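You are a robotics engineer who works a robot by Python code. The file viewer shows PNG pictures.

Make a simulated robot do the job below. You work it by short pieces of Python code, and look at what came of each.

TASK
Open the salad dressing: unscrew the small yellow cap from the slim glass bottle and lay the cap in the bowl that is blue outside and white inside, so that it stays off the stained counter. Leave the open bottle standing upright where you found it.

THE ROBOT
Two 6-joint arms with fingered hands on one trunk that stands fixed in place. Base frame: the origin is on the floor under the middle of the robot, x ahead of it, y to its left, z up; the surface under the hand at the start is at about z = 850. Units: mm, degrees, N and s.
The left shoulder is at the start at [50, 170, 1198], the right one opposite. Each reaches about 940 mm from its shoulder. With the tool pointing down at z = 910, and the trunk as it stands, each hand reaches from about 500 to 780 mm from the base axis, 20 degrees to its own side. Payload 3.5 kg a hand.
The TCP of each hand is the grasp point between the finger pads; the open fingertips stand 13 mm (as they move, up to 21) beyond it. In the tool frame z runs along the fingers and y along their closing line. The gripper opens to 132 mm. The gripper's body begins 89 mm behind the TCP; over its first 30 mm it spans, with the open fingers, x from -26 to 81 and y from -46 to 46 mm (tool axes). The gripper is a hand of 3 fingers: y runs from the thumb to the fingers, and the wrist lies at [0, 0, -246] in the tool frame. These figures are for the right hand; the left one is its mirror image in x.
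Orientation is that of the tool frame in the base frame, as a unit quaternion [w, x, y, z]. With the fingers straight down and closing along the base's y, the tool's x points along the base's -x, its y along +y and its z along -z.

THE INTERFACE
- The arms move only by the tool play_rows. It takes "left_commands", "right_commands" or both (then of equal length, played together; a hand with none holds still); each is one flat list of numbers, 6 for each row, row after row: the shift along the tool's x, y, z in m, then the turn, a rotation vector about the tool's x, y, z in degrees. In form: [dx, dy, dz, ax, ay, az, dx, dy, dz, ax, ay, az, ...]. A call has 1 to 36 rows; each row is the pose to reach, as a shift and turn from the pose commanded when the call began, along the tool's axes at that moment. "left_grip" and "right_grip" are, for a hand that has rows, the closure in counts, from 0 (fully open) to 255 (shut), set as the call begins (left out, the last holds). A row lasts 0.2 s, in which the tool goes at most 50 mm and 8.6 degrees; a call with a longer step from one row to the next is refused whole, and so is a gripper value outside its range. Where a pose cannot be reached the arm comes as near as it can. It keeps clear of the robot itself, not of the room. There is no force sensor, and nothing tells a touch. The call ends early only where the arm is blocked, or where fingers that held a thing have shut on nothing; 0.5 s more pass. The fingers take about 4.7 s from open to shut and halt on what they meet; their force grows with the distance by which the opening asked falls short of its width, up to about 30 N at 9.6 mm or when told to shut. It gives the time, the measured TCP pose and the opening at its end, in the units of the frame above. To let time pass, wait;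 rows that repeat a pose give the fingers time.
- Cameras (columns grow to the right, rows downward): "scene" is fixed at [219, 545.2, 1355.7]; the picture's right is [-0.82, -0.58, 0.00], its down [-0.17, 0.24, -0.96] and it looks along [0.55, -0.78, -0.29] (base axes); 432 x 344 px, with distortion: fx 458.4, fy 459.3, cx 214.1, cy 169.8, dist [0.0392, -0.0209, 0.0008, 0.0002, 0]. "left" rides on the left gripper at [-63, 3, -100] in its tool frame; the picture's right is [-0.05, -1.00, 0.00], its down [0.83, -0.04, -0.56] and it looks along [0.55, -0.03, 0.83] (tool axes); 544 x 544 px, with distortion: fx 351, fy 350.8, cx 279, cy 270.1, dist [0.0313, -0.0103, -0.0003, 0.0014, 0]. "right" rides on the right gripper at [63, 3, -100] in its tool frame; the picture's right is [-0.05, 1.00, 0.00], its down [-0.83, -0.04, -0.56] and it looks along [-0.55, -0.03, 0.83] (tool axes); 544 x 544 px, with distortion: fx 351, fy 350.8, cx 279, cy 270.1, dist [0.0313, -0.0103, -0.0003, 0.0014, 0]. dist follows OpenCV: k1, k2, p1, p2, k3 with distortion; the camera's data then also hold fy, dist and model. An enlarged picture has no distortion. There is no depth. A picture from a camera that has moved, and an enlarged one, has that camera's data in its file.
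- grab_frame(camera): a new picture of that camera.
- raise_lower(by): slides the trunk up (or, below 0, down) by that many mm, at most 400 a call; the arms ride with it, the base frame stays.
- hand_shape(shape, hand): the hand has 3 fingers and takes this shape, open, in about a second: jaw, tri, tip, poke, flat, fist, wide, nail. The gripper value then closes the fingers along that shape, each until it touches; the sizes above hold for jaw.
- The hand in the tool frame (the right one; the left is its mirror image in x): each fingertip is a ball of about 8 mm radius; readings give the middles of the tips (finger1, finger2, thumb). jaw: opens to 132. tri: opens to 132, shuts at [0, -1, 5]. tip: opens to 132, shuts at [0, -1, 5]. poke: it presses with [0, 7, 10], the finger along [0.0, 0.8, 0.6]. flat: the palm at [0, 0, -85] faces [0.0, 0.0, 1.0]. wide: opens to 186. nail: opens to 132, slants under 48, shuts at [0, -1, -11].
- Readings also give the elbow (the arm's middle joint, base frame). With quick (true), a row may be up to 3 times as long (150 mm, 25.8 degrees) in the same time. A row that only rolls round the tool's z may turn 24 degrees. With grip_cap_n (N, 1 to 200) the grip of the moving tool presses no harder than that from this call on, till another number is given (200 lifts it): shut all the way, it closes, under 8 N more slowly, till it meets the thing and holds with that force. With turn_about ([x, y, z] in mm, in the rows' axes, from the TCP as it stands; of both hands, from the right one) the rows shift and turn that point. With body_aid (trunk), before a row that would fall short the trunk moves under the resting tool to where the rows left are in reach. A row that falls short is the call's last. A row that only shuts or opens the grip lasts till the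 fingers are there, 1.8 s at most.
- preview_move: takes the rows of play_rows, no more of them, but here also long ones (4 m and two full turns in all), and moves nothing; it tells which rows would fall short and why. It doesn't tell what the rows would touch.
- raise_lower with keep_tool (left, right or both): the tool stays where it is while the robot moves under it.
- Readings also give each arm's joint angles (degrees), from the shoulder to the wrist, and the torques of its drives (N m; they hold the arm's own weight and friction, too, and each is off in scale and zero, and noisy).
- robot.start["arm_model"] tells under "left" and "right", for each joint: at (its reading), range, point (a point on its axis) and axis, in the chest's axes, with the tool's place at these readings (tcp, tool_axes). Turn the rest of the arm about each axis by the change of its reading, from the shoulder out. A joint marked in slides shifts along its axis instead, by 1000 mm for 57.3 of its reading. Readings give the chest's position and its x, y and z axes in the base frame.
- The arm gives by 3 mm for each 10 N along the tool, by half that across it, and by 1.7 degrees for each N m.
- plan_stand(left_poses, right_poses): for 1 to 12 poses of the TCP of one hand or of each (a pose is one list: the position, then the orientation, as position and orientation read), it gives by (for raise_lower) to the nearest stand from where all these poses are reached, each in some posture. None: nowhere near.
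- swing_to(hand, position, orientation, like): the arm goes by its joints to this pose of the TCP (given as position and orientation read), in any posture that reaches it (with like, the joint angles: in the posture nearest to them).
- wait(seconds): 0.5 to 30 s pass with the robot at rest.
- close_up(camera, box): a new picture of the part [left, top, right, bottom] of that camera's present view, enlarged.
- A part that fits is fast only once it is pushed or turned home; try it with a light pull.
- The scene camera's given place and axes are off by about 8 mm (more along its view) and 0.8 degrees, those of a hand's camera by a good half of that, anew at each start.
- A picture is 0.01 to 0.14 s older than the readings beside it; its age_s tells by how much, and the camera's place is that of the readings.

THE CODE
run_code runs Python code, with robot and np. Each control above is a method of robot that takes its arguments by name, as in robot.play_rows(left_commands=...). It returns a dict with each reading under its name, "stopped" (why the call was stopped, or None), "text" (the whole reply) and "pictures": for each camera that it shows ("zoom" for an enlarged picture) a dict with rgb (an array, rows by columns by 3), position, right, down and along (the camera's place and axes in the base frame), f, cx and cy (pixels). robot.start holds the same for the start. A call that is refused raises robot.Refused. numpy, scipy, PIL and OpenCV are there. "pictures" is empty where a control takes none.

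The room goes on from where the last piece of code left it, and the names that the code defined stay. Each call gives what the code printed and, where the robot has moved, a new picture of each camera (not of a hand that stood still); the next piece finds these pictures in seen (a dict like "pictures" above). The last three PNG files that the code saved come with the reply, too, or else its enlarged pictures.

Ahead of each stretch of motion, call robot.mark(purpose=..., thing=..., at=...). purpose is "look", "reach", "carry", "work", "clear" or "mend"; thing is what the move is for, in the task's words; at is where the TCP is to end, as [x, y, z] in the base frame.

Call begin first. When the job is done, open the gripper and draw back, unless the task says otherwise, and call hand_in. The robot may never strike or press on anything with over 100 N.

Request:
begin()

```text
The code runs in /workdir/runs/start0.
clock: 0.0
left_position: [637.7, 205.8, 1221.7]
left_orientation: [0.0, 0.0, 1.0, 0.0]
left_finger_gap: 131.8
left_shape: jaw
left_fingertips: [[-12.1, 73.6, 5.6], [11.7, 74.3, 4.5], [0.2, -75.3, 3.7]]
left_joint angles: [3.4, 114.7, 0.0, 13.0, 0.0, -114.7, 86.6]
left_joint torques: [0.39, 8.97, 1.07, 8.37, 0.02, -0.12, 0.12]
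left_elbow: [545.0, 200.0, 1426.2]
right_position: [586.3, -286.9, 1202.1]
right_orientation: [0.001, 0.0, 1.0, 0.0]
right_finger_gap: 132.0
right_shape: jaw
right_fingertips: [[12.2, 73.5, 5.3], [-12.0, 75.1, 4.6], [-0.4, -75.5, 3.8]]
right_joint angles: [12.4, 114.6, 0.0, 10.5, 0.0, -114.6, -102.4]
right_joint torques: [1.27, 14.55, -0.65, 10.93, 0.15, -0.03, -0.02]
right_elbow: [497.3, -269.8, 1406.7]
trunk travel left (down, up): [-683.0, 27.0]
chest position: [-0.1, 0.3, 1196.5]
chest axes: [[1.0, 0.0, -0.0003], [0.0, 1.0, 0.0001], [0.0003, -0.0001, 1.0]]
at 0 s; pictures: scene, right, left
```

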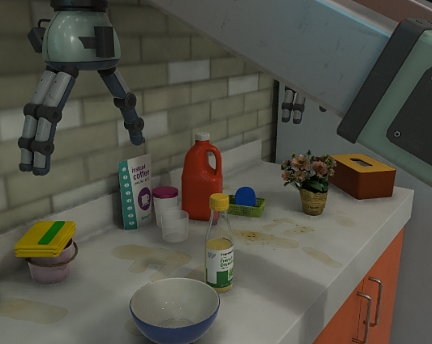

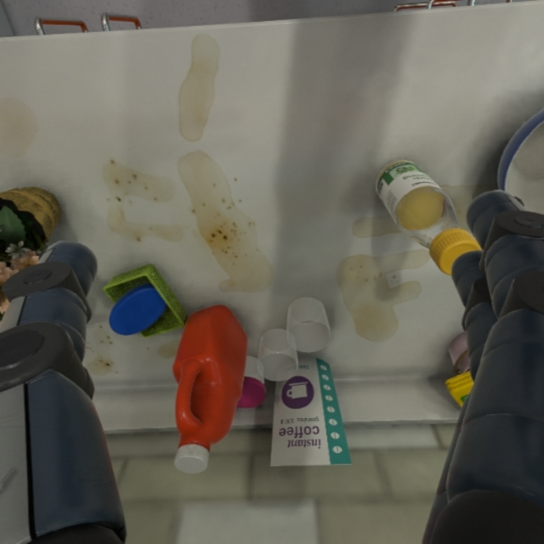

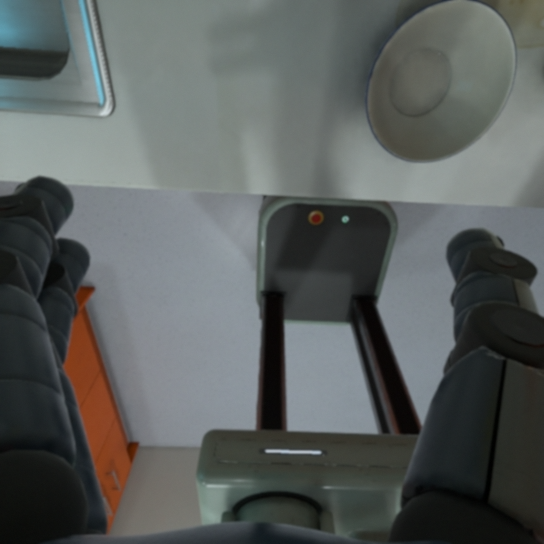

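```python
import json
s=robot.start
print(s.keys())
print(json.dumps(s['arm_model'],indent=0,default=str)[:4500])
for k,p in s['pictures'].items():
    print(k,{a:(np.round(b,4).tolist() if a!='rgb' and not isinstance(b,str) else (b.shape if a=='rgb' else b)) for a,b in p.items()})
r=robot.close_up(camera='scene',box=[170,180,270,300])
print(r['text'])
z1=r['pictures']['zoom']
r=robot.close_up(camera='right',box=[360,140,510,290])
z2=r['pictures']['zoom']
r=robot.close_up(camera='scene',box=[115,244,245,344])
z3=r['pictures']['zoom']
```

```text
dict_keys(['stopped', 'text', 'clock', 'left_position', 'left_orientation', 'left_finger_gap', 'left_shape', 'left_fingertips', 'left_joint angles', 'left_joint torques', 'left_elbow', 'right_position', 'right_orientation', 'right_finger_gap', 'right_shape', 'right_fingertips', 'right_joint angles', 'right_joint torques', 'right_elbow', 'trunk travel left (down, up)', 'chest position', 'chest axes', 'pictures', 'arm_model'])
{
"left": {
"at": [
3.44,
114.71,
0.01,
13.05,
0.0,
-114.71,
86.56
],
"range": [
[
-107.0,
107.0
],
[
38.0,
138.0
],
[
0.0,
0.0
],
[
0.0,
16.0
],
[
-164.0,
164.0
],
[
-115.0,
115.0
],
[
-172.0,
172.0
]
],
"point": [
[
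49.7,
170.1,
-129.3
],
[
49.7,
170.1,
0.7
],
[
321.7,
186.5,
126.2
],
[
546.3,
200.0,
229.8
],
[
546.3,
200.0,
229.8
],
[
637.0,
205.4,
271.7
],
[
637.0,
205.4,
206.7
]
],
"axis": [
[
-0.0003,
0.0001,
1.0
],
[
0.06,
-0.9982,
0.0001
],
[
0.0,
0.0,
0.0
],
[
0.9067,
0.0546,
0.4183
],
[
-0.9067,
-0.0546,
-0.4183
],
[
0.06,
-0.9982,
0.0
],
[
-0.0003,
0.0,
1.0
]
],
"slides": [
false,
false,
false,
true,
false,
false,
false
],
"tcp": [
637.0,
205.4,
25.3
],
"tool_axes": [
[
-1.0,
0.0,
-0.0003
],
[
0.0,
1.0,
0.0
],
[
0.0003,
0.0,
-1.0
]
]
},
"right": {
"at": [
12.38,
114.64,
0.0,
10.47,
0.0,
-114.64,
-102.38
],
"range": [
[
-107.0,
107.0
],
[
38.0,
138.0
],
[
0.0,
0.0
],
[
0.0,
16.0
],
[
-164.0,
164.0
],
[
-115.0,
115.0
],
[
-172.0,
172.0
]
],
"point": [
[
49.7,
-169.9,
-129.3
],
[
49.7,
-169.9,
0.7
],
[
316.0,
-228.3,
125.9
],
[
496.0,
-267.8,
210.5
],
[
496.0,
-267.8,
210.5
],
[
584.8,
-287.3,
252.2
],
[
584.8,
-287.3,
187.2
]
],
"axis": [
[
0.0003,
-0.0001,
-1.0
],
[
-0.2143,
-0.9768,
0.0
],
[
0.0,
0.0,
0.0
],
[
0.8877,
-0.1948,
0.4172
],
[
0.8877,
-0.1948,
0.4172
],
[
-0.2144,
-0.9768,
0.0001
],
[
0.0003,
-0.0002,
-1.0
]
],
"slides": [
false,
false,
false,
true,
false,
false,
false
],
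"tcp": [
584.9,
-287.3,
5.9
],
"tool_axes": [
[
-1.0,
0.0,
-0.0003
],
[
0.0,
1.0,
-0.0002
],
[
0.0003,
-0.0002,
-1.0
]
]
}
}
scene {'position': [219.0, 545.2, 1355.7], 'right': [-0.8173, -0.5762, 0.0], 'down': [-0.1679, 0.2381, -0.9566], 'along': [0.5512, -0.7819, -0.2914], 'f': 458.4, 'cx': 214.1, 'cy': 169.8, 'fy': 459.3, 'dist': [0.0392, -0.0209, 0.0008, 0.0002, 0.0], 'model': 'radial', 'age_s': 0.101, 'rgb': (344, 432, 3)}
right {'position': [523.0, -283.7, 1302.5], 'right': [0.0519, 0.9986, 0.002], 'down': [0.8312, -0.0443, 0.5541], 'along': [0.5534, -0.0272, -0.8325], 'f': 351.0, 'cx': 279.0, 'cy': 270.1, 'fy': 350.8, 'dist': [0.0313, -0.0103, -0.0003, 0.0014, 0.0], 'model': 'radial', 'age_s': 0.013, 'rgb': (544, 544, 3)}
left {'position': [700.5, 207.5, 1320.6], 'right': [0.0505, -0.9987, -0.0004], 'down': [-0.831, -0.0422, 0.5547], 'along': [-0.554, -0.0276, -0.832], 'f': 351.0, 'cx': 279.0, 'cy': 270.1, 'fy': 350.8, 'dist': [0.0313, -0.0103, -0.0003, 0.0014, 0.0], 'model': 'radial', 'age_s': 0.037, 'rgb': (544, 544, 3)}
2.88 times; it has an f, cx and cy of its own
at 0 s; pictures: 002_zoom.png, 003_zoom.png, 004_zoom.png
```

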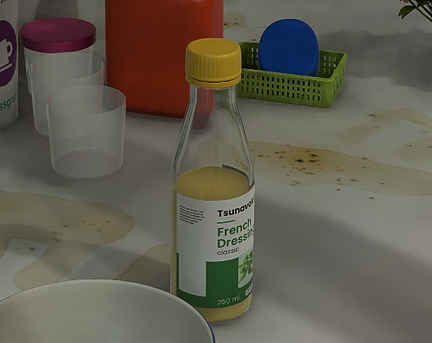

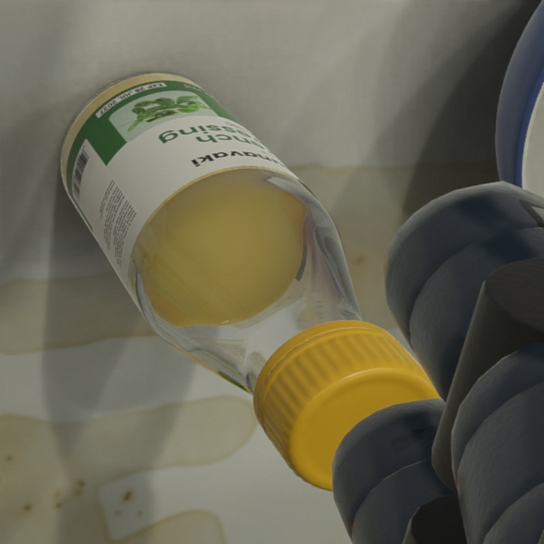

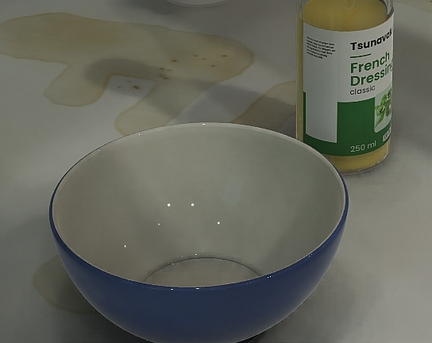

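```python
import cv2
from PIL import Image, ImageDraw
from scipy.spatial.transform import Rotation as Rot
def ray(p,u,v):
    f=p['f']; fy=p.get('fy',f)
    if p.get('dist') is not None and np.any(np.array(p['dist'])!=0):
        K=np.array([[f,0,p['cx']],[0,fy,p['cy']],[0,0,1.]])
        x,y=cv2.undistortPoints(np.array([[[u,v]]],float),K,np.array(p['dist'],float))[0,0]
    else: x,y=(u-p['cx'])/f,(v-p['cy'])/fy
    d=np.array(p['along'])+x*np.array(p['right'])+y*np.array(p['down'])
    return np.array(p['position'],float),d/np.linalg.norm(d)
def proj(p,P):
    P=np.atleast_2d(P)-np.array(p['position'])
    c=np.stack([P@np.array(p['right']),P@np.array(p['down']),P@np.array(p['along'])],1)
    K=np.array([[p['f'],0,p['cx']],[0,p.get('fy',p['f']),p['cy']],[0,0,1.]])
    d=np.array(p.get('dist') if p.get('dist') is not None else [0]*5,float)
    return cv2.projectPoints(c,np.zeros(3),np.zeros(3),K,d)[0][:,0]
def onz(p,u,v,z):
    o,d=ray(p,u,v); return o+d*(z-o[2])/d[2]
def tri(*rs):
    A=np.zeros((3,3));b=np.zeros(3)
    for o,d in rs:
        M=np.eye(3)-np.outer(d,d);A+=M;b+=M@o
    x=np.linalg.solve(A,b)
    return x,[np.linalg.norm(np.cross(x-o,d)) for o,d in rs]
P0=s['pictures']
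for z in (z1,z2,z3): print({a:b for a,b in z.items() if a!='rgb'},z['rgb'].shape)
print('cap top',tri(ray(z1,213.5,47),ray(z2,370,435)))
print('liquid',tri(ray(z1,213,183),ray(z2,220,248)))
print('base',onz(z1,213,305,850),onz(z2,145,150,850))
for uv in [(367,100),(517,60),(460,0),(420,162)]: print(onz(P0['left'],*uv,920))
print('bowl bottom',onz(P0['left'],420,82,855),onz(z3,203,281,855))
a=robot.close_up(camera='scene',box=[184,187,256,245])['pictures']['zoom']
b=robot.close_up(camera='scene',box=[184,242,256,300])['pictures']['zoom']
c=robot.close_up(camera='left',box=[350,0,540,190])['pictures']['zoom']
```

```text
{'position': array([ 219. ,  545.2, 1355.7]), 'right': array([-0.8173, -0.5762,  0.    ]), 'down': array([-0.1679,  0.2381, -0.9566]), 'along': array([ 0.5512, -0.7819, -0.2914]), 'f': 1318.2, 'cx': 199.1, 'cy': -29.4, 'age_s': 0.101} (343, 432, 3)
{'position': array([ 523. , -283.7, 1302.5]), 'right': array([0.0519, 0.9986, 0.002 ]), 'down': array([ 0.8312, -0.0443,  0.5541]), 'along': array([ 0.5534, -0.0272, -0.8325]), 'f': 1279.5, 'cx': -289.9, 'cy': 471.5, 'age_s': 0.013} (544, 544, 3)
{'position': array([ 219. ,  545.2, 1355.7]), 'right': array([-0.8173, -0.5762,  0.    ]), 'down': array([-0.1679,  0.2381, -0.9566]), 'along': array([ 0.5512, -0.7819, -0.2914]), 'f': 1527.3, 'cx': 329.1, 'cy': -235.2, 'age_s': 0.101} (343, 432, 3)
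cap top (array([ 688.84386164, -137.89096405, 1049.8038969 ]), [np.float64(0.10095456939729343), np.float64(0.10095456939722973)])
liquid (array([ 687.94295039, -138.78964999,  948.69299615]), [np.float64(1.4352118427649943), np.float64(1.435211842765015)])
base [ 692.42984729 -143.7263075   850.        ] [ 691.77496537 -133.02005823  850.        ]
[648.61021903 114.50592479 920.        ]
[689.09823336 -22.7456056  920.        ]
[731.94081363  47.57354418 920.        ]
[588.49015959  42.65462863 920.        ]
bowl bottom [661.49337701  41.77963037 855.        ] [676.70830593  12.61991142 855.        ]
at 0 s; pictures: 005_zoom.png, 006_zoom.png, 007_zoom.png
```

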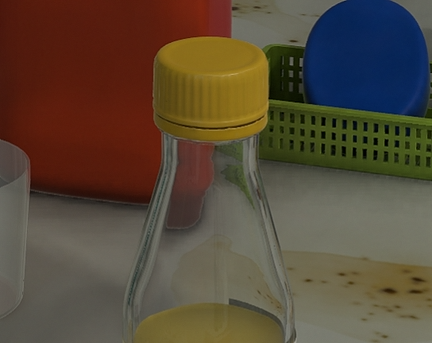

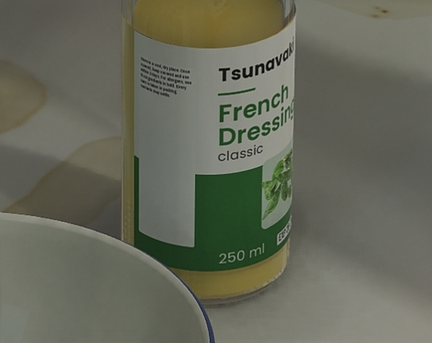

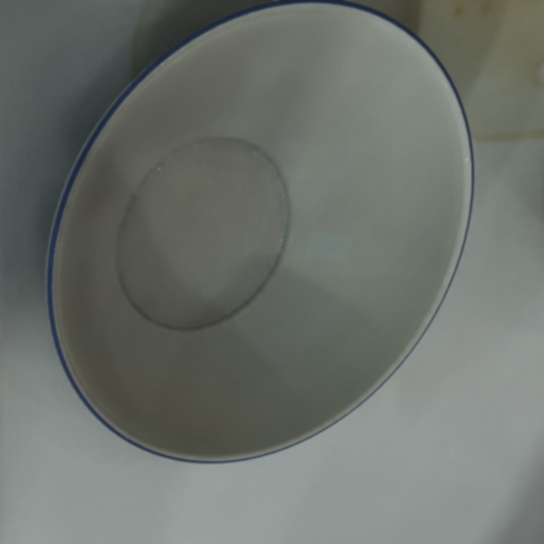

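```python
from scipy.optimize import least_squares
# bowl rim
ptsL=[(46,280),(75,165),(130,85),(200,31),(300,1),(400,22),(455,85),(474,180),(455,275),(400,365),(310,437),(215,463),(130,440),(70,380)]
ptsS=[(49,212),(75,163),(130,134),(203,122),(280,132),(330,162),(349,198),(325,245),(270,276),(200,287),(120,278),(70,251)]
def circ(P):
    A=np.c_[2*P[:,:2],np.ones(len(P))];x=np.linalg.lstsq(A,(P[:,:2]**2).sum(1),rcond=None)[0]
    r=np.sqrt(x[2]+x[0]**2+x[1]**2);return x[:2].round(1),r.round(1),np.std(np.linalg.norm(P[:,:2]-x[:2],axis=1)).round(2)
for z in (900,910,920,930,940):
    print(z,circ(np.array([onz(c,*u,z) for u in ptsL])),circ(np.array([onz(z3,*u,z) for u in ptsS])))
print('edge',onz(P0['left'],100,186,850),onz(P0['left'],500,206,850),onz(P0['right'],100,32,850),onz(P0['right'],400,13,850))
print('glass',onz(P0['right'],305,315,850),onz(P0['scene'],175,237,850))
print('jug top',tri(ray(P0['right'],191,462),ray(P0['scene'],202,134)))
AM=s['arm_model']
def fk(h,q,chest=np.array(s['chest position'])):
    m=AM[h];T=np.eye(4)
    for i in range(7):
        d=q[i]-m['at'][i];ax=np.array(m['axis'][i]);pt=np.array(m['point'][i]);A=np.eye(4)
        if m['slides'][i]:A[:3,3]=ax*d*1000/57.3
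        elif np.linalg.norm(ax)>0:
            R=Rot.from_rotvec(ax/np.linalg.norm(ax)*np.radians(d)).as_matrix();A[:3,:3]=R;A[:3,3]=pt-R@pt
        T=T@A
    return T[:3,:3]@np.array(m['tcp'])+T[:3,3]+chest, Rot.from_matrix(T[:3,:3]@np.array(m['tool_axes']).T)
def ik(h,p,R,q0):
    idx=[0,1,3,4,5,6]
    def f(x):
        q=np.zeros(7);q[idx]=x;pp,RR=fk(h,q);return np.r_[pp-p,200*(RR*R.inv()).as_rotvec()]
    x=least_squares(f,np.array(q0)[idx]).x;q=np.zeros(7);q[idx]=x;return q
def Q(q): return Rot.from_quat([q[1],q[2],q[3],q[0]])
DOWN=Q([0,0,1,0])
def side(yaw,pitch): return Rot.from_euler('z',yaw,degrees=True)*Rot.from_euler('y',-(90-pitch),degrees=True)*DOWN
B=np.array([689,-138,912.])
for yaw,pitch in [(0,15),(0,20),(-10,20),(0,25)]:
    R1=side(yaw,pitch);pre=B-R1.apply([0,0,95]);q=s['left_joint angles'];p0=np.array(s['left_position'])
    for t in np.linspace(0,1,11):
        q=ik('left',p0+(pre-p0)*t,Rot.from_rotvec((R1*DOWN.inv()).as_rotvec()*t)*DOWN,q)
    print(yaw,pitch,q.round(1),ik('left',B,R1,q).round(1))
print(ik('right',np.array([689,-138,1045]),DOWN,s['right_joint angles']).round(1))
print(ik('right',np.array([662,42,875]),DOWN,s['right_joint angles']).round(1))
```

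```text
900 (array([658.7,  36.2]), np.float64(76.3), np.float64(0.4)) (array([683.2,   5.6]), np.float64(78.2), np.float64(0.75))
910 (array([659.7,  40.2]), np.float64(74.5), np.float64(0.39)) (array([673. ,  17.5]), np.float64(76.5), np.float64(0.74))
920 (array([660.7,  44.3]), np.float64(72.6), np.float64(0.38)) (array([662.8,  29.3]), np.float64(74.8), np.float64(0.72))
930 (array([661.7,  48.4]), np.float64(70.8), np.float64(0.37)) (array([652.7,  41.2]), np.float64(73.1), np.float64(0.7))
940 (array([662.7,  52.5]), np.float64(69.0), np.float64(0.36)) (array([642.5,  53. ]), np.float64(71.4), np.float64(0.69))
edge [514.00280056 445.98015472 850.        ] [ 512.26930598 -115.62111523  850.        ] [ 512.51109491 -471.63370139  850.        ] [ 512.75975723 -157.87042578  850.        ]
glass [ 917.30216961 -259.32792039  850.        ] [ 918.39369097 -273.51212645  850.        ]
jug top (array([ 925.23641462, -404.33742872, 1090.52080071]), [np.float64(3.6359643007035136), np.float64(3.6359643007033866)])
0 15 [-44.9  65.8   0.    3.4 -93.8 -43.1 199.6] [-37.5  66.4   0.    7.6 -96.8 -36.3 199.6]
0 20 [-44.1  69.2   0.    3.1 -83.  -41.2 189.1] [-37.1  68.5   0.    7.4 -85.5 -34.6 189.1]
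-10 20 [-38.   67.7   0.    1.4 -89.8 -26.2 190.1] [-33.1  67.7   0.    6.3 -91.6 -21.6 190.1]
0 25 [-43.1  72.7   0.    3.  -71.5 -40.7 177.8] [-36.5  70.7   0.    7.4 -73.6 -34.2 177.8]
[ -2.8  98.3   0.   13.    0.  -98.4 -87.2]
[-19.1  83.3   0.   13.3   0.  -83.3 -70.9]
at 0 s; pictures: none, as the robot has not moved
```

```python
R1=side(0,12);B=np.array([689,-138,908.]);pre=B-R1.apply([0,0,110])
qL=ik('left',pre,R1,[-45,65,0,3,86,43,20]);print(pre,qL.round(1),ik('left',B,R1,qL).round(1))
q0=np.array(s['left_joint angles'])
for t in np.linspace(0,1,11):
    p,R=fk('left',q0+(qL-q0)*t);print(round(t,1),p.round(),R.apply([0,0,1]).round(2),(p+R.apply([0,84,13])).round(),(p+R.apply([0,-84,13])).round())
for dz in (60,110,140):
  for yaw,pitch in [(0,15),(-8,15),(0,18),(-8,18)]:
    R2=side(yaw,pitch);print(dz,yaw,pitch,ik('left',B+[0,0,dz],R2,[-37,70,0,7,-80,-35,170]).round(1))
```

```text
[ 581.40376392 -138.          930.87028599] [-46.7  63.1   0.    3.2  80.6  46.2  25.9] [-37.7  64.7   0.    7.9  76.6  38.   25.9]
0.0 [ 636.  205. 1221.] [ 0. -0. -1.] [ 636.  289. 1208.] [ 636.  121. 1208.]
0.1 [ 688.  118. 1168.] [ 0.18 -0.14 -0.97] [ 710.  198. 1147.] [ 670.   35. 1164.]
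0.2 [ 720.   24. 1130.] [ 0.33 -0.32 -0.89] [ 760.   95. 1105.] [ 689.  -55. 1132.]
0.3 [ 734.  -65. 1105.] [ 0.44 -0.47 -0.76] [ 786.   -3. 1079.] [ 694. -139. 1111.]
0.4 [ 734. -140. 1089.] [ 0.54 -0.59 -0.6 ] [ 793.  -83. 1065.] [ 690. -212. 1098.]
0.5 [ 725. -194. 1077.] [ 0.63 -0.64 -0.45] [ 786. -139. 1055.] [ 680. -266. 1087.]
0.6 [ 710. -225. 1062.] [ 0.72 -0.62 -0.31] [ 769. -168. 1042.] [ 670. -299. 1074.]
0.7 [ 690. -233. 1039.] [ 0.81 -0.54 -0.22] [ 743. -169. 1021.] [ 658. -311. 1052.]
0.8 [ 663. -219. 1008.] [ 0.9  -0.4  -0.18] [ 706. -148.  992.] [ 644. -301. 1020.]
0.9 [ 628. -187.  970.] [ 0.96 -0.21 -0.18] [ 657. -108.  959.] [ 624. -271.  977.]
1.0 [ 581. -138.  931.] [ 0.98 -0.   -0.21] [594. -54. 928.] [ 594. -222.  928.]
60 0 15 [-37.5  71.9   0.    6.4 -89.2 -36.  190.3]
60 -8 15 [-34.3  71.3   0.    5.5 -94.3 -25.4 192.1]
60 0 18 [-37.3  73.3   0.    6.4 -82.3 -35.5 183.8]
60 -8 18 [-34.1  72.7   0.    5.5 -84.3 -24.9 182.4]
110 0 15 [-37.5  77.1   0.    5.7 -82.  -36.4 181.4]
110 -8 15 [-34.3  76.7   0.    4.7 -82.9 -25.5 179.5]
110 0 18 [-37.3  78.6   0.    5.7 -75.1 -36.6 175. ]
110 -8 18 [-34.1  78.2   0.    4.7 -73.  -25.9 169.9]
140 0 15 [-37.5  80.4   0.    5.3 -77.7 -37.  176. ]
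140 -8 15 [-34.3  80.1   0.    4.4 -76.1 -26.1 171.9]
140 0 18 [-37.3  81.8   0.    5.4 -71.  -37.5 169.8]
140 -8 18 [-34.1  81.5   0.    4.4 -66.7 -27.1 162.8]
at 0 s; pictures: none, as the robot has not moved
```

```python
CMD={h:(np.array(s[h+'_position']),DOWN) for h in('left','right')}
def rows(h,poses):
    p0,R0=CMD[h];out=[];prev=np.zeros(3)
    for p,R in poses:
        rv=np.degrees((R0.inv()*R).as_rotvec());n=np.linalg.norm(rv)
        if n>1e-6:
            rv=min([rv+k*360*rv/n for k in(-1,0,1)],key=lambda v:np.linalg.norm(v-prev))
        prev=rv
        out+=list(R0.inv().apply(np.array(p)-p0)/1000)+list(rv)
    return [float(round(v,5)) for v in out]
def prof(n,r=3):
    v=np.array([min(1,(i+1)/(r+1),(n-i)/(r+1)) for i in range(n)]);return np.cumsum(v)/v.sum()
def bez(P,t):
    P=[np.array(p,float) for p in P]
    while len(P)>1:P=[a*(1-t)+b*t for a,b in zip(P[:-1],P[1:])]
    return P[0]
def rz(a): return Rot.from_euler('z',a,degrees=True)
def play(L=None,R=None,**kw):
    if L:kw['left_commands']=rows('left',L)
    if R:kw['right_commands']=rows('right',R)
    r=robot.play_rows(**kw)
    if L:CMD['left']=(np.array(L[-1][0],float),L[-1][1])
    if R:CMD['right']=(np.array(R[-1][0],float),R[-1][1])
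    print(r['text']);return r
RL=side(0,22)*rz(180);B=np.array([689,-138,920.]);pre=B-RL.apply([0,0,95])
ts=prof(33,2)
Lp=[(bez([CMD['left'][0],[570,60,1120],[520,-138,1000],pre],t),side(0,90-68*t)*rz(180*t)) for t in ts]
Rp=[(bez([CMD['right'][0],[680,-150,1170],[689,-138,1098]],t),DOWN*rz(250*t)) for t in ts]
ql=s['left_joint angles'];qr=s['right_joint angles']
corn=np.array([[x,y,z] for x in(-28,28) for y in(-84,0,84) for z in(-60,21)]+[[-81,y,z] for y in(-46,46) for z in(-89,-119)])
for i,((p,R),(p2,R2)) in enumerate(zip(Lp,Rp)):
    ql=ik('left',p,R,ql);qr=ik('right',p2,R2,qr);C=p+R.apply(corn)
    db=np.min(np.hypot(np.maximum(0,np.linalg.norm(C[:,:2]-[660,43],axis=1)-73),np.maximum(0,C[:,2]-926)))
    dbo=np.min(np.hypot(np.maximum(0,np.linalg.norm(C[:,:2]-B[:2],axis=1)-29),np.maximum(0,C[:,2]-1050)))
    if i%2==0:print(p.round(),ql.round(),qr.round(),round(db),round(dbo),round(C[:,2].min()))
print(robot.preview_move(left_commands=rows('left',Lp),right_commands=rows('right',Rp))['text'])
```

```text
[ 636.  201. 1218.] [   3.  115.    0.   13.    0. -114.   85.] [  12.  114.    0.   11.    0. -114.  -99.] 272 271 1197
[ 625.  177. 1202.] [   1.  114.    0.   11.    0. -110.   78.] [  10.  114.    0.   11.    0. -114.  -84.] 253 243 1177
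[ 613.  147. 1182.] [  -3.  113.    0.    9.   -0. -105.   69.] [   9.  113.    0.   11.    0. -113.  -66.] 229 214 1152
[ 601.  117. 1161.] [ -6. 112.   0.   7.  -1. -99.  61.] [   7.  112.    0.   12.    0. -112.  -49.] 205 192 1125
[ 591.   87. 1141.] [-10. 111.   0.   5.  -3. -93.  53.] [   5.  112.    0.   12.    0. -112.  -31.] 183 178 1097
[ 582.   57. 1121.] [-14. 108.   0.   3.  -5. -87.  46.] [   4.  111.    0.   12.    0. -111.  -13.] 163 172 1069
[ 574.   28. 1101.] [-19. 106.   0.   2.  -8. -81.  39.] [   3.  110.    0.   12.    0. -110.    4.] 144 146 1043
[ 5.670e+02 -1.000e+00  1.081e+03] [-24. 103.   0.   1. -12. -74.  33.] [   2.  109.    0.   13.    0. -110.   21.] 127 114 1019
[ 563.  -27. 1063.] [-28.  99.   0.   0. -17. -68.  27.] [   1.  109.    0.   13.    0. -109.   38.] 111 76 996
[ 560.  -52. 1044.] [-32.  95.   0.  -0. -23. -62.  22.] [   0.  108.    0.   13.    0. -108.   55.] 96 48 972
[ 559.  -74. 1027.] [-36.  91.   0.  -0. -29. -57.  18.] [  -1.  107.    0.   13.    0. -107.   72.] 82 41 951
[ 561.  -94. 1011.] [-39.  87.   0.   0. -36. -52.  15.] [  -1.  106.    0.   13.    0. -106.   89.] 69 31 935
[ 565. -111.  996.] [-41.  83.   0.   0. -45. -48.  12.] [  -2.  106.    0.   14.    0. -106.  105.] 58 35 923
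[ 572. -124.  983.] [-43.  79.   0.   1. -54. -45.  10.] [  -2.  105.    0.   14.    0. -105.  122.] 51 50 916
[ 581. -133.  971.] [-44.  76.   0.   2. -63. -43.   7.] [  -3.  104.    0.   14.    0. -104.  138.] 49 49 915
[ 593. -137.  960.] [-44.  73.   0.   3. -73. -42.   5.] [  -3.  103.    0.   14.    0. -103.  155.] 44 36 918
[ 601. -138.  956.] [-44.  71.   0.   3. -77. -41.   3.] [  -3.  103.    0.   14.    0. -103.  163.] 36 29 914
left hand would fall short: row 19, 20, 21, 22 (row 19: joint 3 at its end (1 is at the shoulder); short by 7.0 mm and 3.0 degrees; another posture of the arm reaches the last pose; with body_aid the robot looks for a place from which the rows are in reach)
left fingertips at the last pose, as now bent (base frame): [[601.0, -212.0, 943.0], [610.0, -212.0, 965.0], [604.0, -63.0, 954.0]]
right fingertips at the last pose, as now bent (base frame): [[622.0, -175.0, 1093.0], [614.0, -153.0, 1093.0], [758.0, -113.0, 1094.0]]
at 0 s; pictures: scene
```

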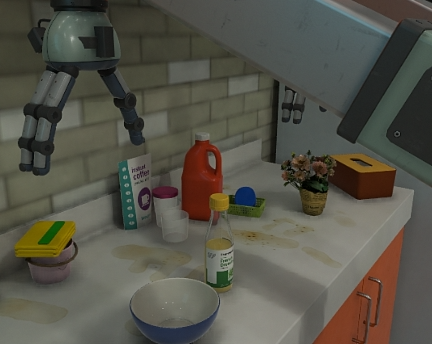

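```python
np.set_printoptions(suppress=True,linewidth=160)
corn=np.array([[x,y,z] for x in(-22,0,22) for y in(-76,-50,50,76) for z in(-80,-50,-20,0,21)]+[[x,y,z] for x in(-81,-30,26) for y in(-46,0,46) for z in(-89,-119)])
def mk(e,xm):
    return [(bez([CMD['left'][0],[570,60,1120],[xm,-138,1000],pre],t),side(0,90-68*t**e)*rz(180*t)) for t in ts]
def ev(Lp):
    ql=s['left_joint angles'];o=[];pr=DOWN
    for p,R in Lp:
        ql=ik('left',p,R,ql);C=p+R.apply(corn)
        db=np.min(np.hypot(np.maximum(0,np.linalg.norm(C[:,:2]-[660,43],axis=1)-73),np.maximum(0,C[:,2]-926)))
        dbo=np.min(np.hypot(np.maximum(0,np.linalg.norm(C[:,:2]-B[:2],axis=1)-29),np.maximum(0,C[:,2]-1050)))
        o.append([ql[3],db,dbo,ql[5],-np.degrees((R*pr.inv()).magnitude())]);pr=R
    return np.min(o,0).round(1)
for e in(1.0,1.2,1.35,1.5):
    for xm in(510,520,535):print(e,xm,ev(mk(e,xm)))
Lp=mk(1.35,520)
print(robot.preview_move(left_commands=rows('left',Lp),right_commands=rows('right',Rp))['text'])
```

```text
1.0 510 [  -0.3   42.4   40.6 -113.9   -6.2]
1.0 520 [  -0.1   42.4   36.3 -113.9   -6.2]
1.0 535 [   0.2   42.4   30.  -113.9   -6.2]
1.2 510 [   0.2   42.4   38.4 -114.3   -6.4]
1.2 520 [   0.4   42.4   34.2 -114.3   -6.4]
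1.2 535 [   0.7   42.4   27.8 -114.3   -6.4]
1.35 510 [   0.6   42.4   37.1 -114.4   -6.5]
1.35 520 [   0.8   42.4   32.8 -114.4   -6.5]
1.35 535 [   1.1   42.4   26.4 -114.4   -6.5]
1.5 510 [   0.9   42.4   35.8 -114.4   -6.6]
1.5 520 [   1.1   42.4   31.6 -114.4   -6.6]
1.5 535 [   1.4   42.4   25.2 -114.4   -6.6]
every row is in reach
left fingertips at the last pose, as now bent (base frame): [[601.0, -212.0, 943.0], [610.0, -212.0, 965.0], [604.0, -63.0, 954.0]]
right fingertips at the last pose, as now bent (base frame): [[622.0, -175.0, 1093.0], [614.0, -153.0, 1093.0], [758.0, -113.0, 1094.0]]
at 0 s; pictures: scene
```

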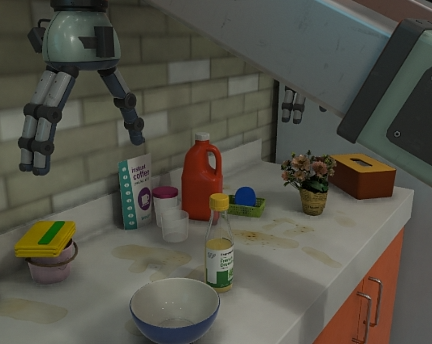

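```python
def segd(p,a,b):
    t=np.clip((p-a)@(b-a)/((b-a)@(b-a)),0,1);return np.linalg.norm(p-a-t*(b-a))
Lp=mk(1.3,520)
dm=min(segd(p+R.apply([0,0,-246]),np.array([50,-170,1197.]),p2+[0,0,246]) for (p,R),(p2,_) in zip(Lp,Rp));print(dm)
if dm>125:
    robot.mark(purpose='reach',thing='salad dressing bottle (left hand) and its yellow cap (right hand)',at=[689,-138,1098])
    r=play(Lp,Rp,left_grip=62,right_grip=120)
```

```text
122.93992909653619
at 0 s; pictures: none, as the robot has not moved
```

```python
Lp=mk(1.2,520)
dm=min(segd(p+R.apply([0,0,-246]),np.array([50,-170,1197.]),p2+[0,0,246]) for (p,R),(p2,_) in zip(Lp,Rp));print(dm)
t=robot.preview_move(left_commands=rows('left',Lp),right_commands=rows('right',Rp))['text'];print(t)
if dm>123 and t.startswith('every row'):
    robot.mark(purpose='reach',thing='salad dressing bottle (left hand) and its yellow cap (right hand)',at=[689,-138,1098])
    r=play(Lp,Rp,left_grip=62,right_grip=120)
```

```text
125.2689360421173
every row is in reach
left fingertips at the last pose, as now bent (base frame): [[601.0, -212.0, 943.0], [610.0, -212.0, 965.0], [604.0, -63.0, 954.0]]
right fingertips at the last pose, as now bent (base frame): [[622.0, -175.0, 1093.0], [614.0, -153.0, 1093.0], [758.0, -113.0, 1094.0]]
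clock: 7.8
left_position: [600.6, -138.0, 956.6]
left_orientation: [-0.001, 0.83, -0.002, 0.558]
left_finger_gap: 97.5
left_shape: jaw
left_fingertips: [[-11.5, 58.3, 4.5], [11.9, 57.3, 4.8], [0.2, -58.8, 3.8]]
left_joint angles: [-43.7, 71.6, 0.0, 2.9, -77.1, -41.1, 2.7]
left_joint torques: [0.42, 7.31, 1.07, -7.92, -0.33, -0.21, 0.09]
left_elbow: [306.2, -72.1, 1079.9]
right_position: [688.6, -137.9, 1098.7]
right_orientation: [0.0, 0.819, -0.574, -0.002]
right_finger_gap: 70.0
right_shape: jaw
right_fingertips: [[11.5, 42.7, 5.3], [-12.7, 42.2, 5.1], [-0.1, -44.1, 3.8]]
right_joint angles: [-2.8, 103.0, 0.0, 13.6, 0.1, -103.3, 163.0]
right_joint torques: [1.4, 17.05, -0.79, 6.77, 0.09, -0.01, -0.07]
right_elbow: [592.9, -143.8, 1323.2]
left joints allow a turn about the tool's z of: [170.0, -170.0]
right joints allow a turn about the tool's z of: [10.0, -330.0]
trunk travel left (down, up): [-683.0, 27.0]
chest position: [-0.2, -0.0, 1196.5]
chest axes: [[1.0, 0.0, -0.0001], [0.0, 1.0, 0.0003], [0.0001, -0.0003, 1.0]]
at 8 s; pictures: scene, right, left
```

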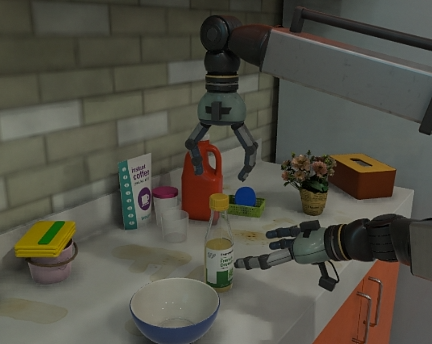

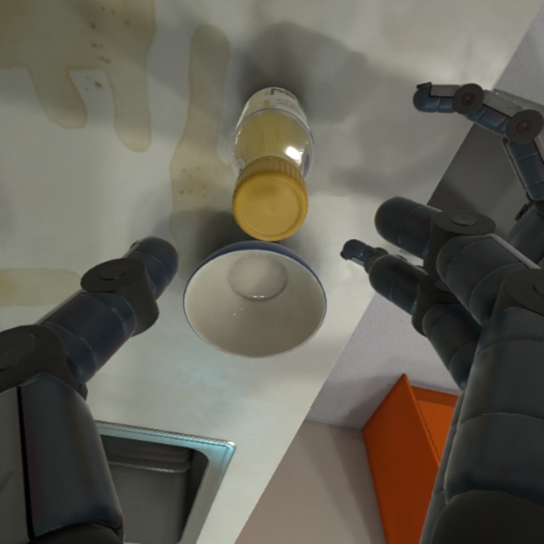

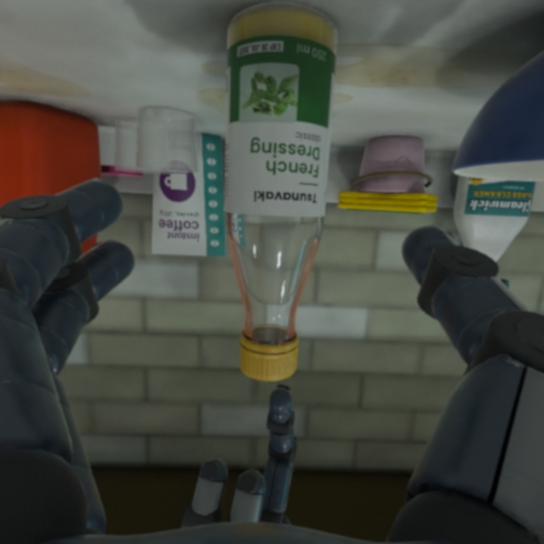

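```python
r1=r;S1=dict(seen)
zr=robot.close_up(camera='right',box=[180,75,360,255])['pictures']['zoom']
zl=robot.close_up(camera='left',box=[160,315,360,515])['pictures']['zoom']
zs=robot.close_up(camera='scene',box=[175,145,271,221])['pictures']['zoom']
def ring(c,r,z): 
    a=np.linspace(0,2*np.pi,48,endpoint=False);return np.c_[c[0]+r*np.cos(a),c[1]+r*np.sin(a),np.full(48,z)]
def tips(r,h): return np.array(r[h+'_position'])+Q(r[h+'_orientation']).apply(np.array(r[h+'_fingertips']))
def over(p,sets,name,k=2):
    im=Image.fromarray(p['rgb']).resize((p['rgb'].shape[1]*k,p['rgb'].shape[0]*k),Image.LANCZOS);im=im.point(lambda v:255*(v/255)**0.7);d=ImageDraw.Draw(im)
    for P,col in sets:
        for u,v in (proj(p,P)+.5)*k-.5:d.ellipse([u-1.5,v-1.5,u+1.5,v+1.5],fill=col)
    im.save(name)
sets=[(ring(B,18.5,1050),'red'),(ring(B,18.5,1032),'cyan'),(ring(B,28.5,850),'lime'),(tips(r1,'right'),'magenta')]
over(zr,sets,'a.png');over(zl,sets,'b.png');over(zs,sets,'c.png')
```

```text
at 8 s; pictures: a.png, b.png, c.png
```

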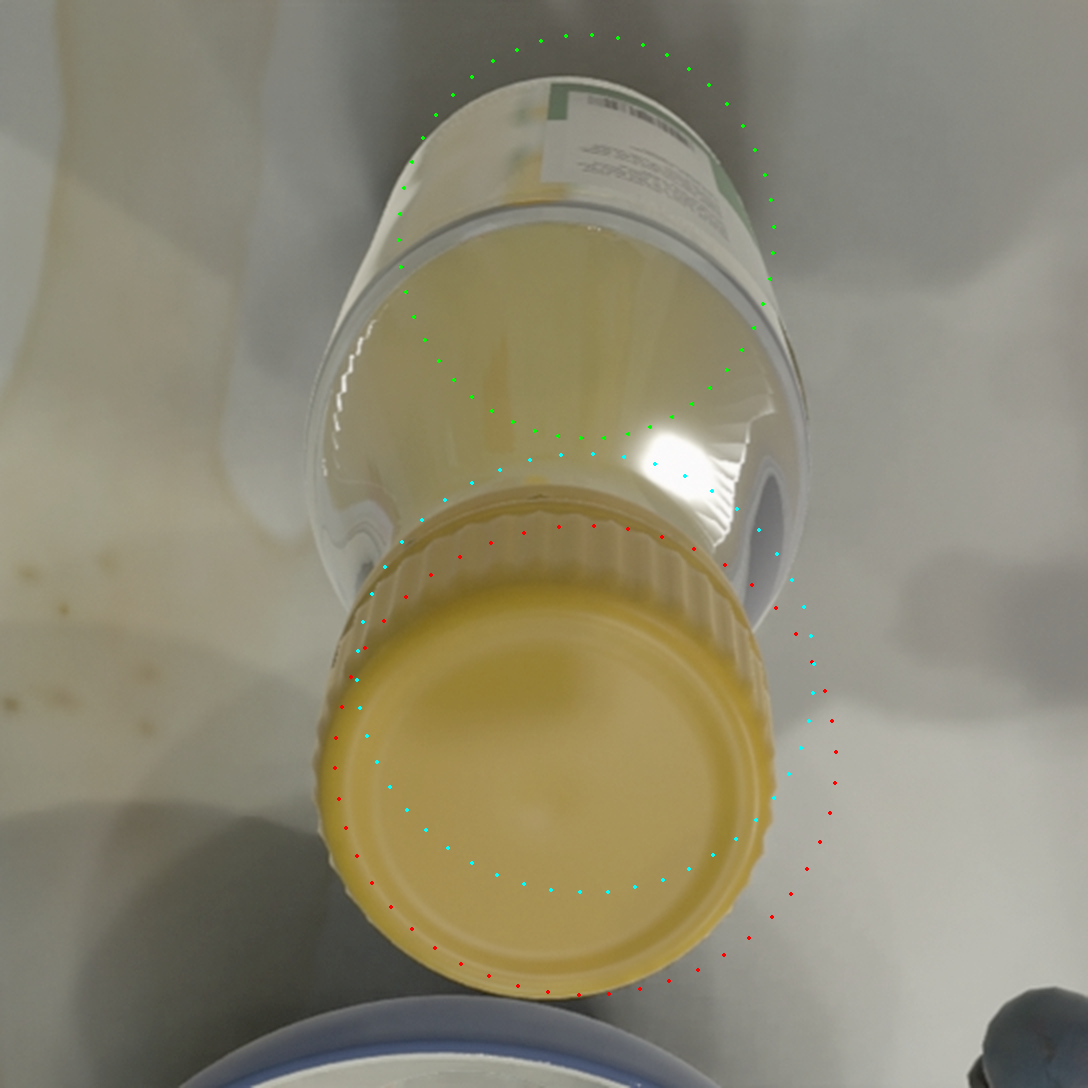

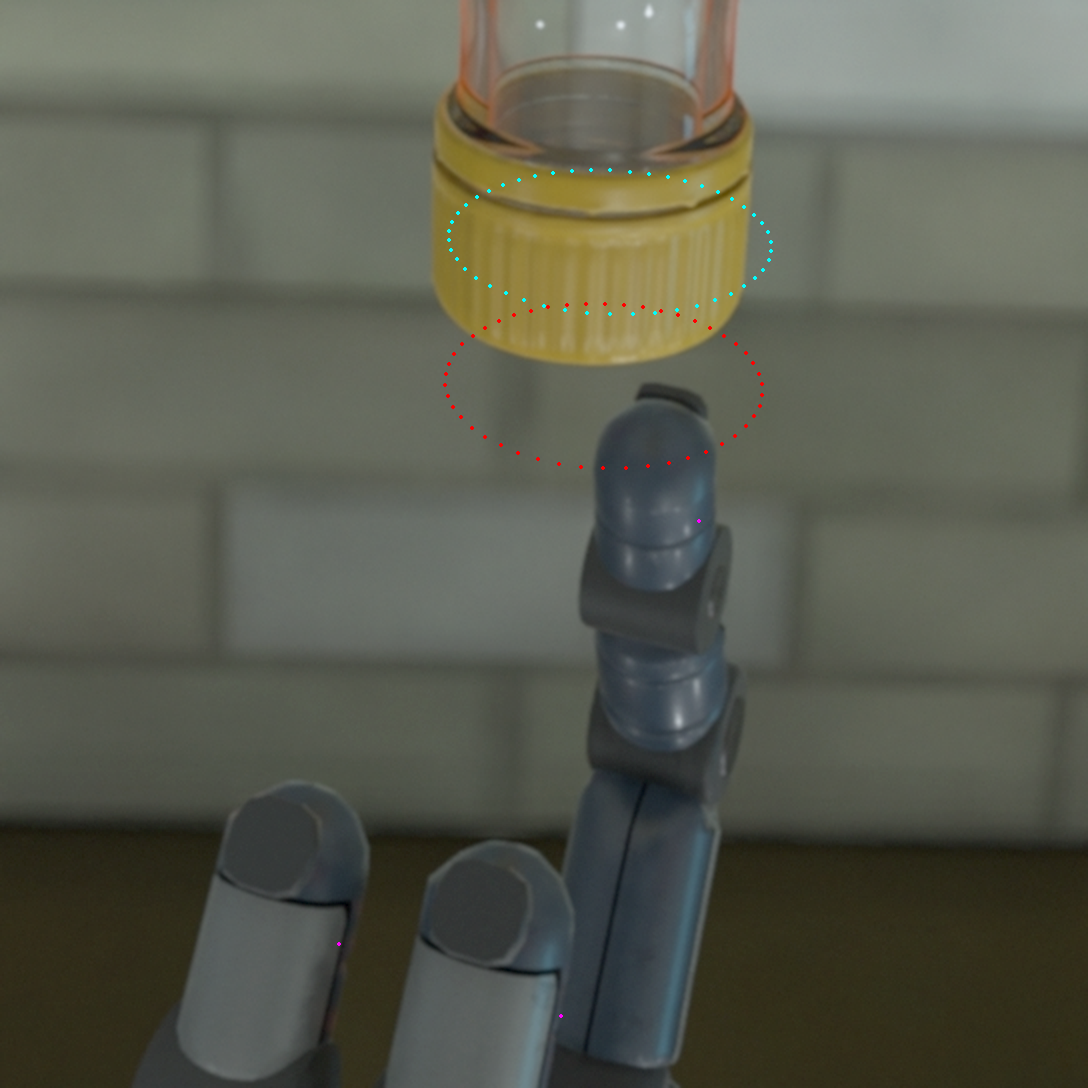

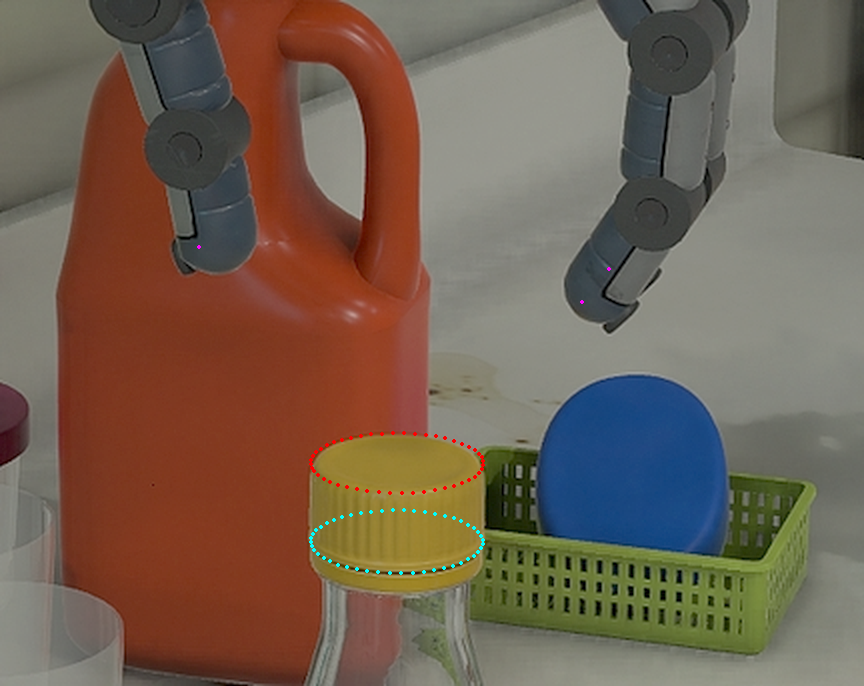

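```python
zr2=robot.close_up(camera='right',box=[110,40,460,390])['pictures']['zoom']
zl2=robot.close_up(camera='left',box=[50,0,470,420])['pictures']['zoom']
zs2=robot.close_up(camera='scene',box=[195,215,305,302])['pictures']['zoom']
sets=[(tips(r1,'left'),'red'),(tips(r1,'right'),'magenta')]
over(zr2,sets,'a.png');over(zl2,sets,'b.png');over(zs2,sets,'c.png')
for z in (zr2,zl2,zs2,zl,zs):print((proj(z,tips(r1,'left'))*2).round().tolist(),(proj(z,tips(r1,'right'))*2).round().tolist())
```

```text
[[1008.0, 166.0], [1005.0, 172.0], [771.0, 653.0]] [[928.0, 552.0], [893.0, 743.0], [125.0, 692.0]]
[[136.0, 568.0], [182.0, 721.0], [1035.0, 691.0]] [[445.0, 1264.0], [552.0, 1299.0], [618.0, 1061.0]]
[[608.0, 256.0], [578.0, 170.0], [348.0, 396.0]] [[374.0, -312.0], [351.0, -283.0], [16.0, -332.0]]
[[-306.0, -506.0], [-211.0, -189.0], [1567.0, -250.0]] [[339.0, 944.0], [560.0, 1015.0], [699.0, 520.0]]
[[876.0, 919.0], [841.0, 821.0], [578.0, 1079.0]] [[608.0, 269.0], [582.0, 302.0], [198.0, 246.0]]
at 8 s; pictures: a.png, b.png, c.png
```

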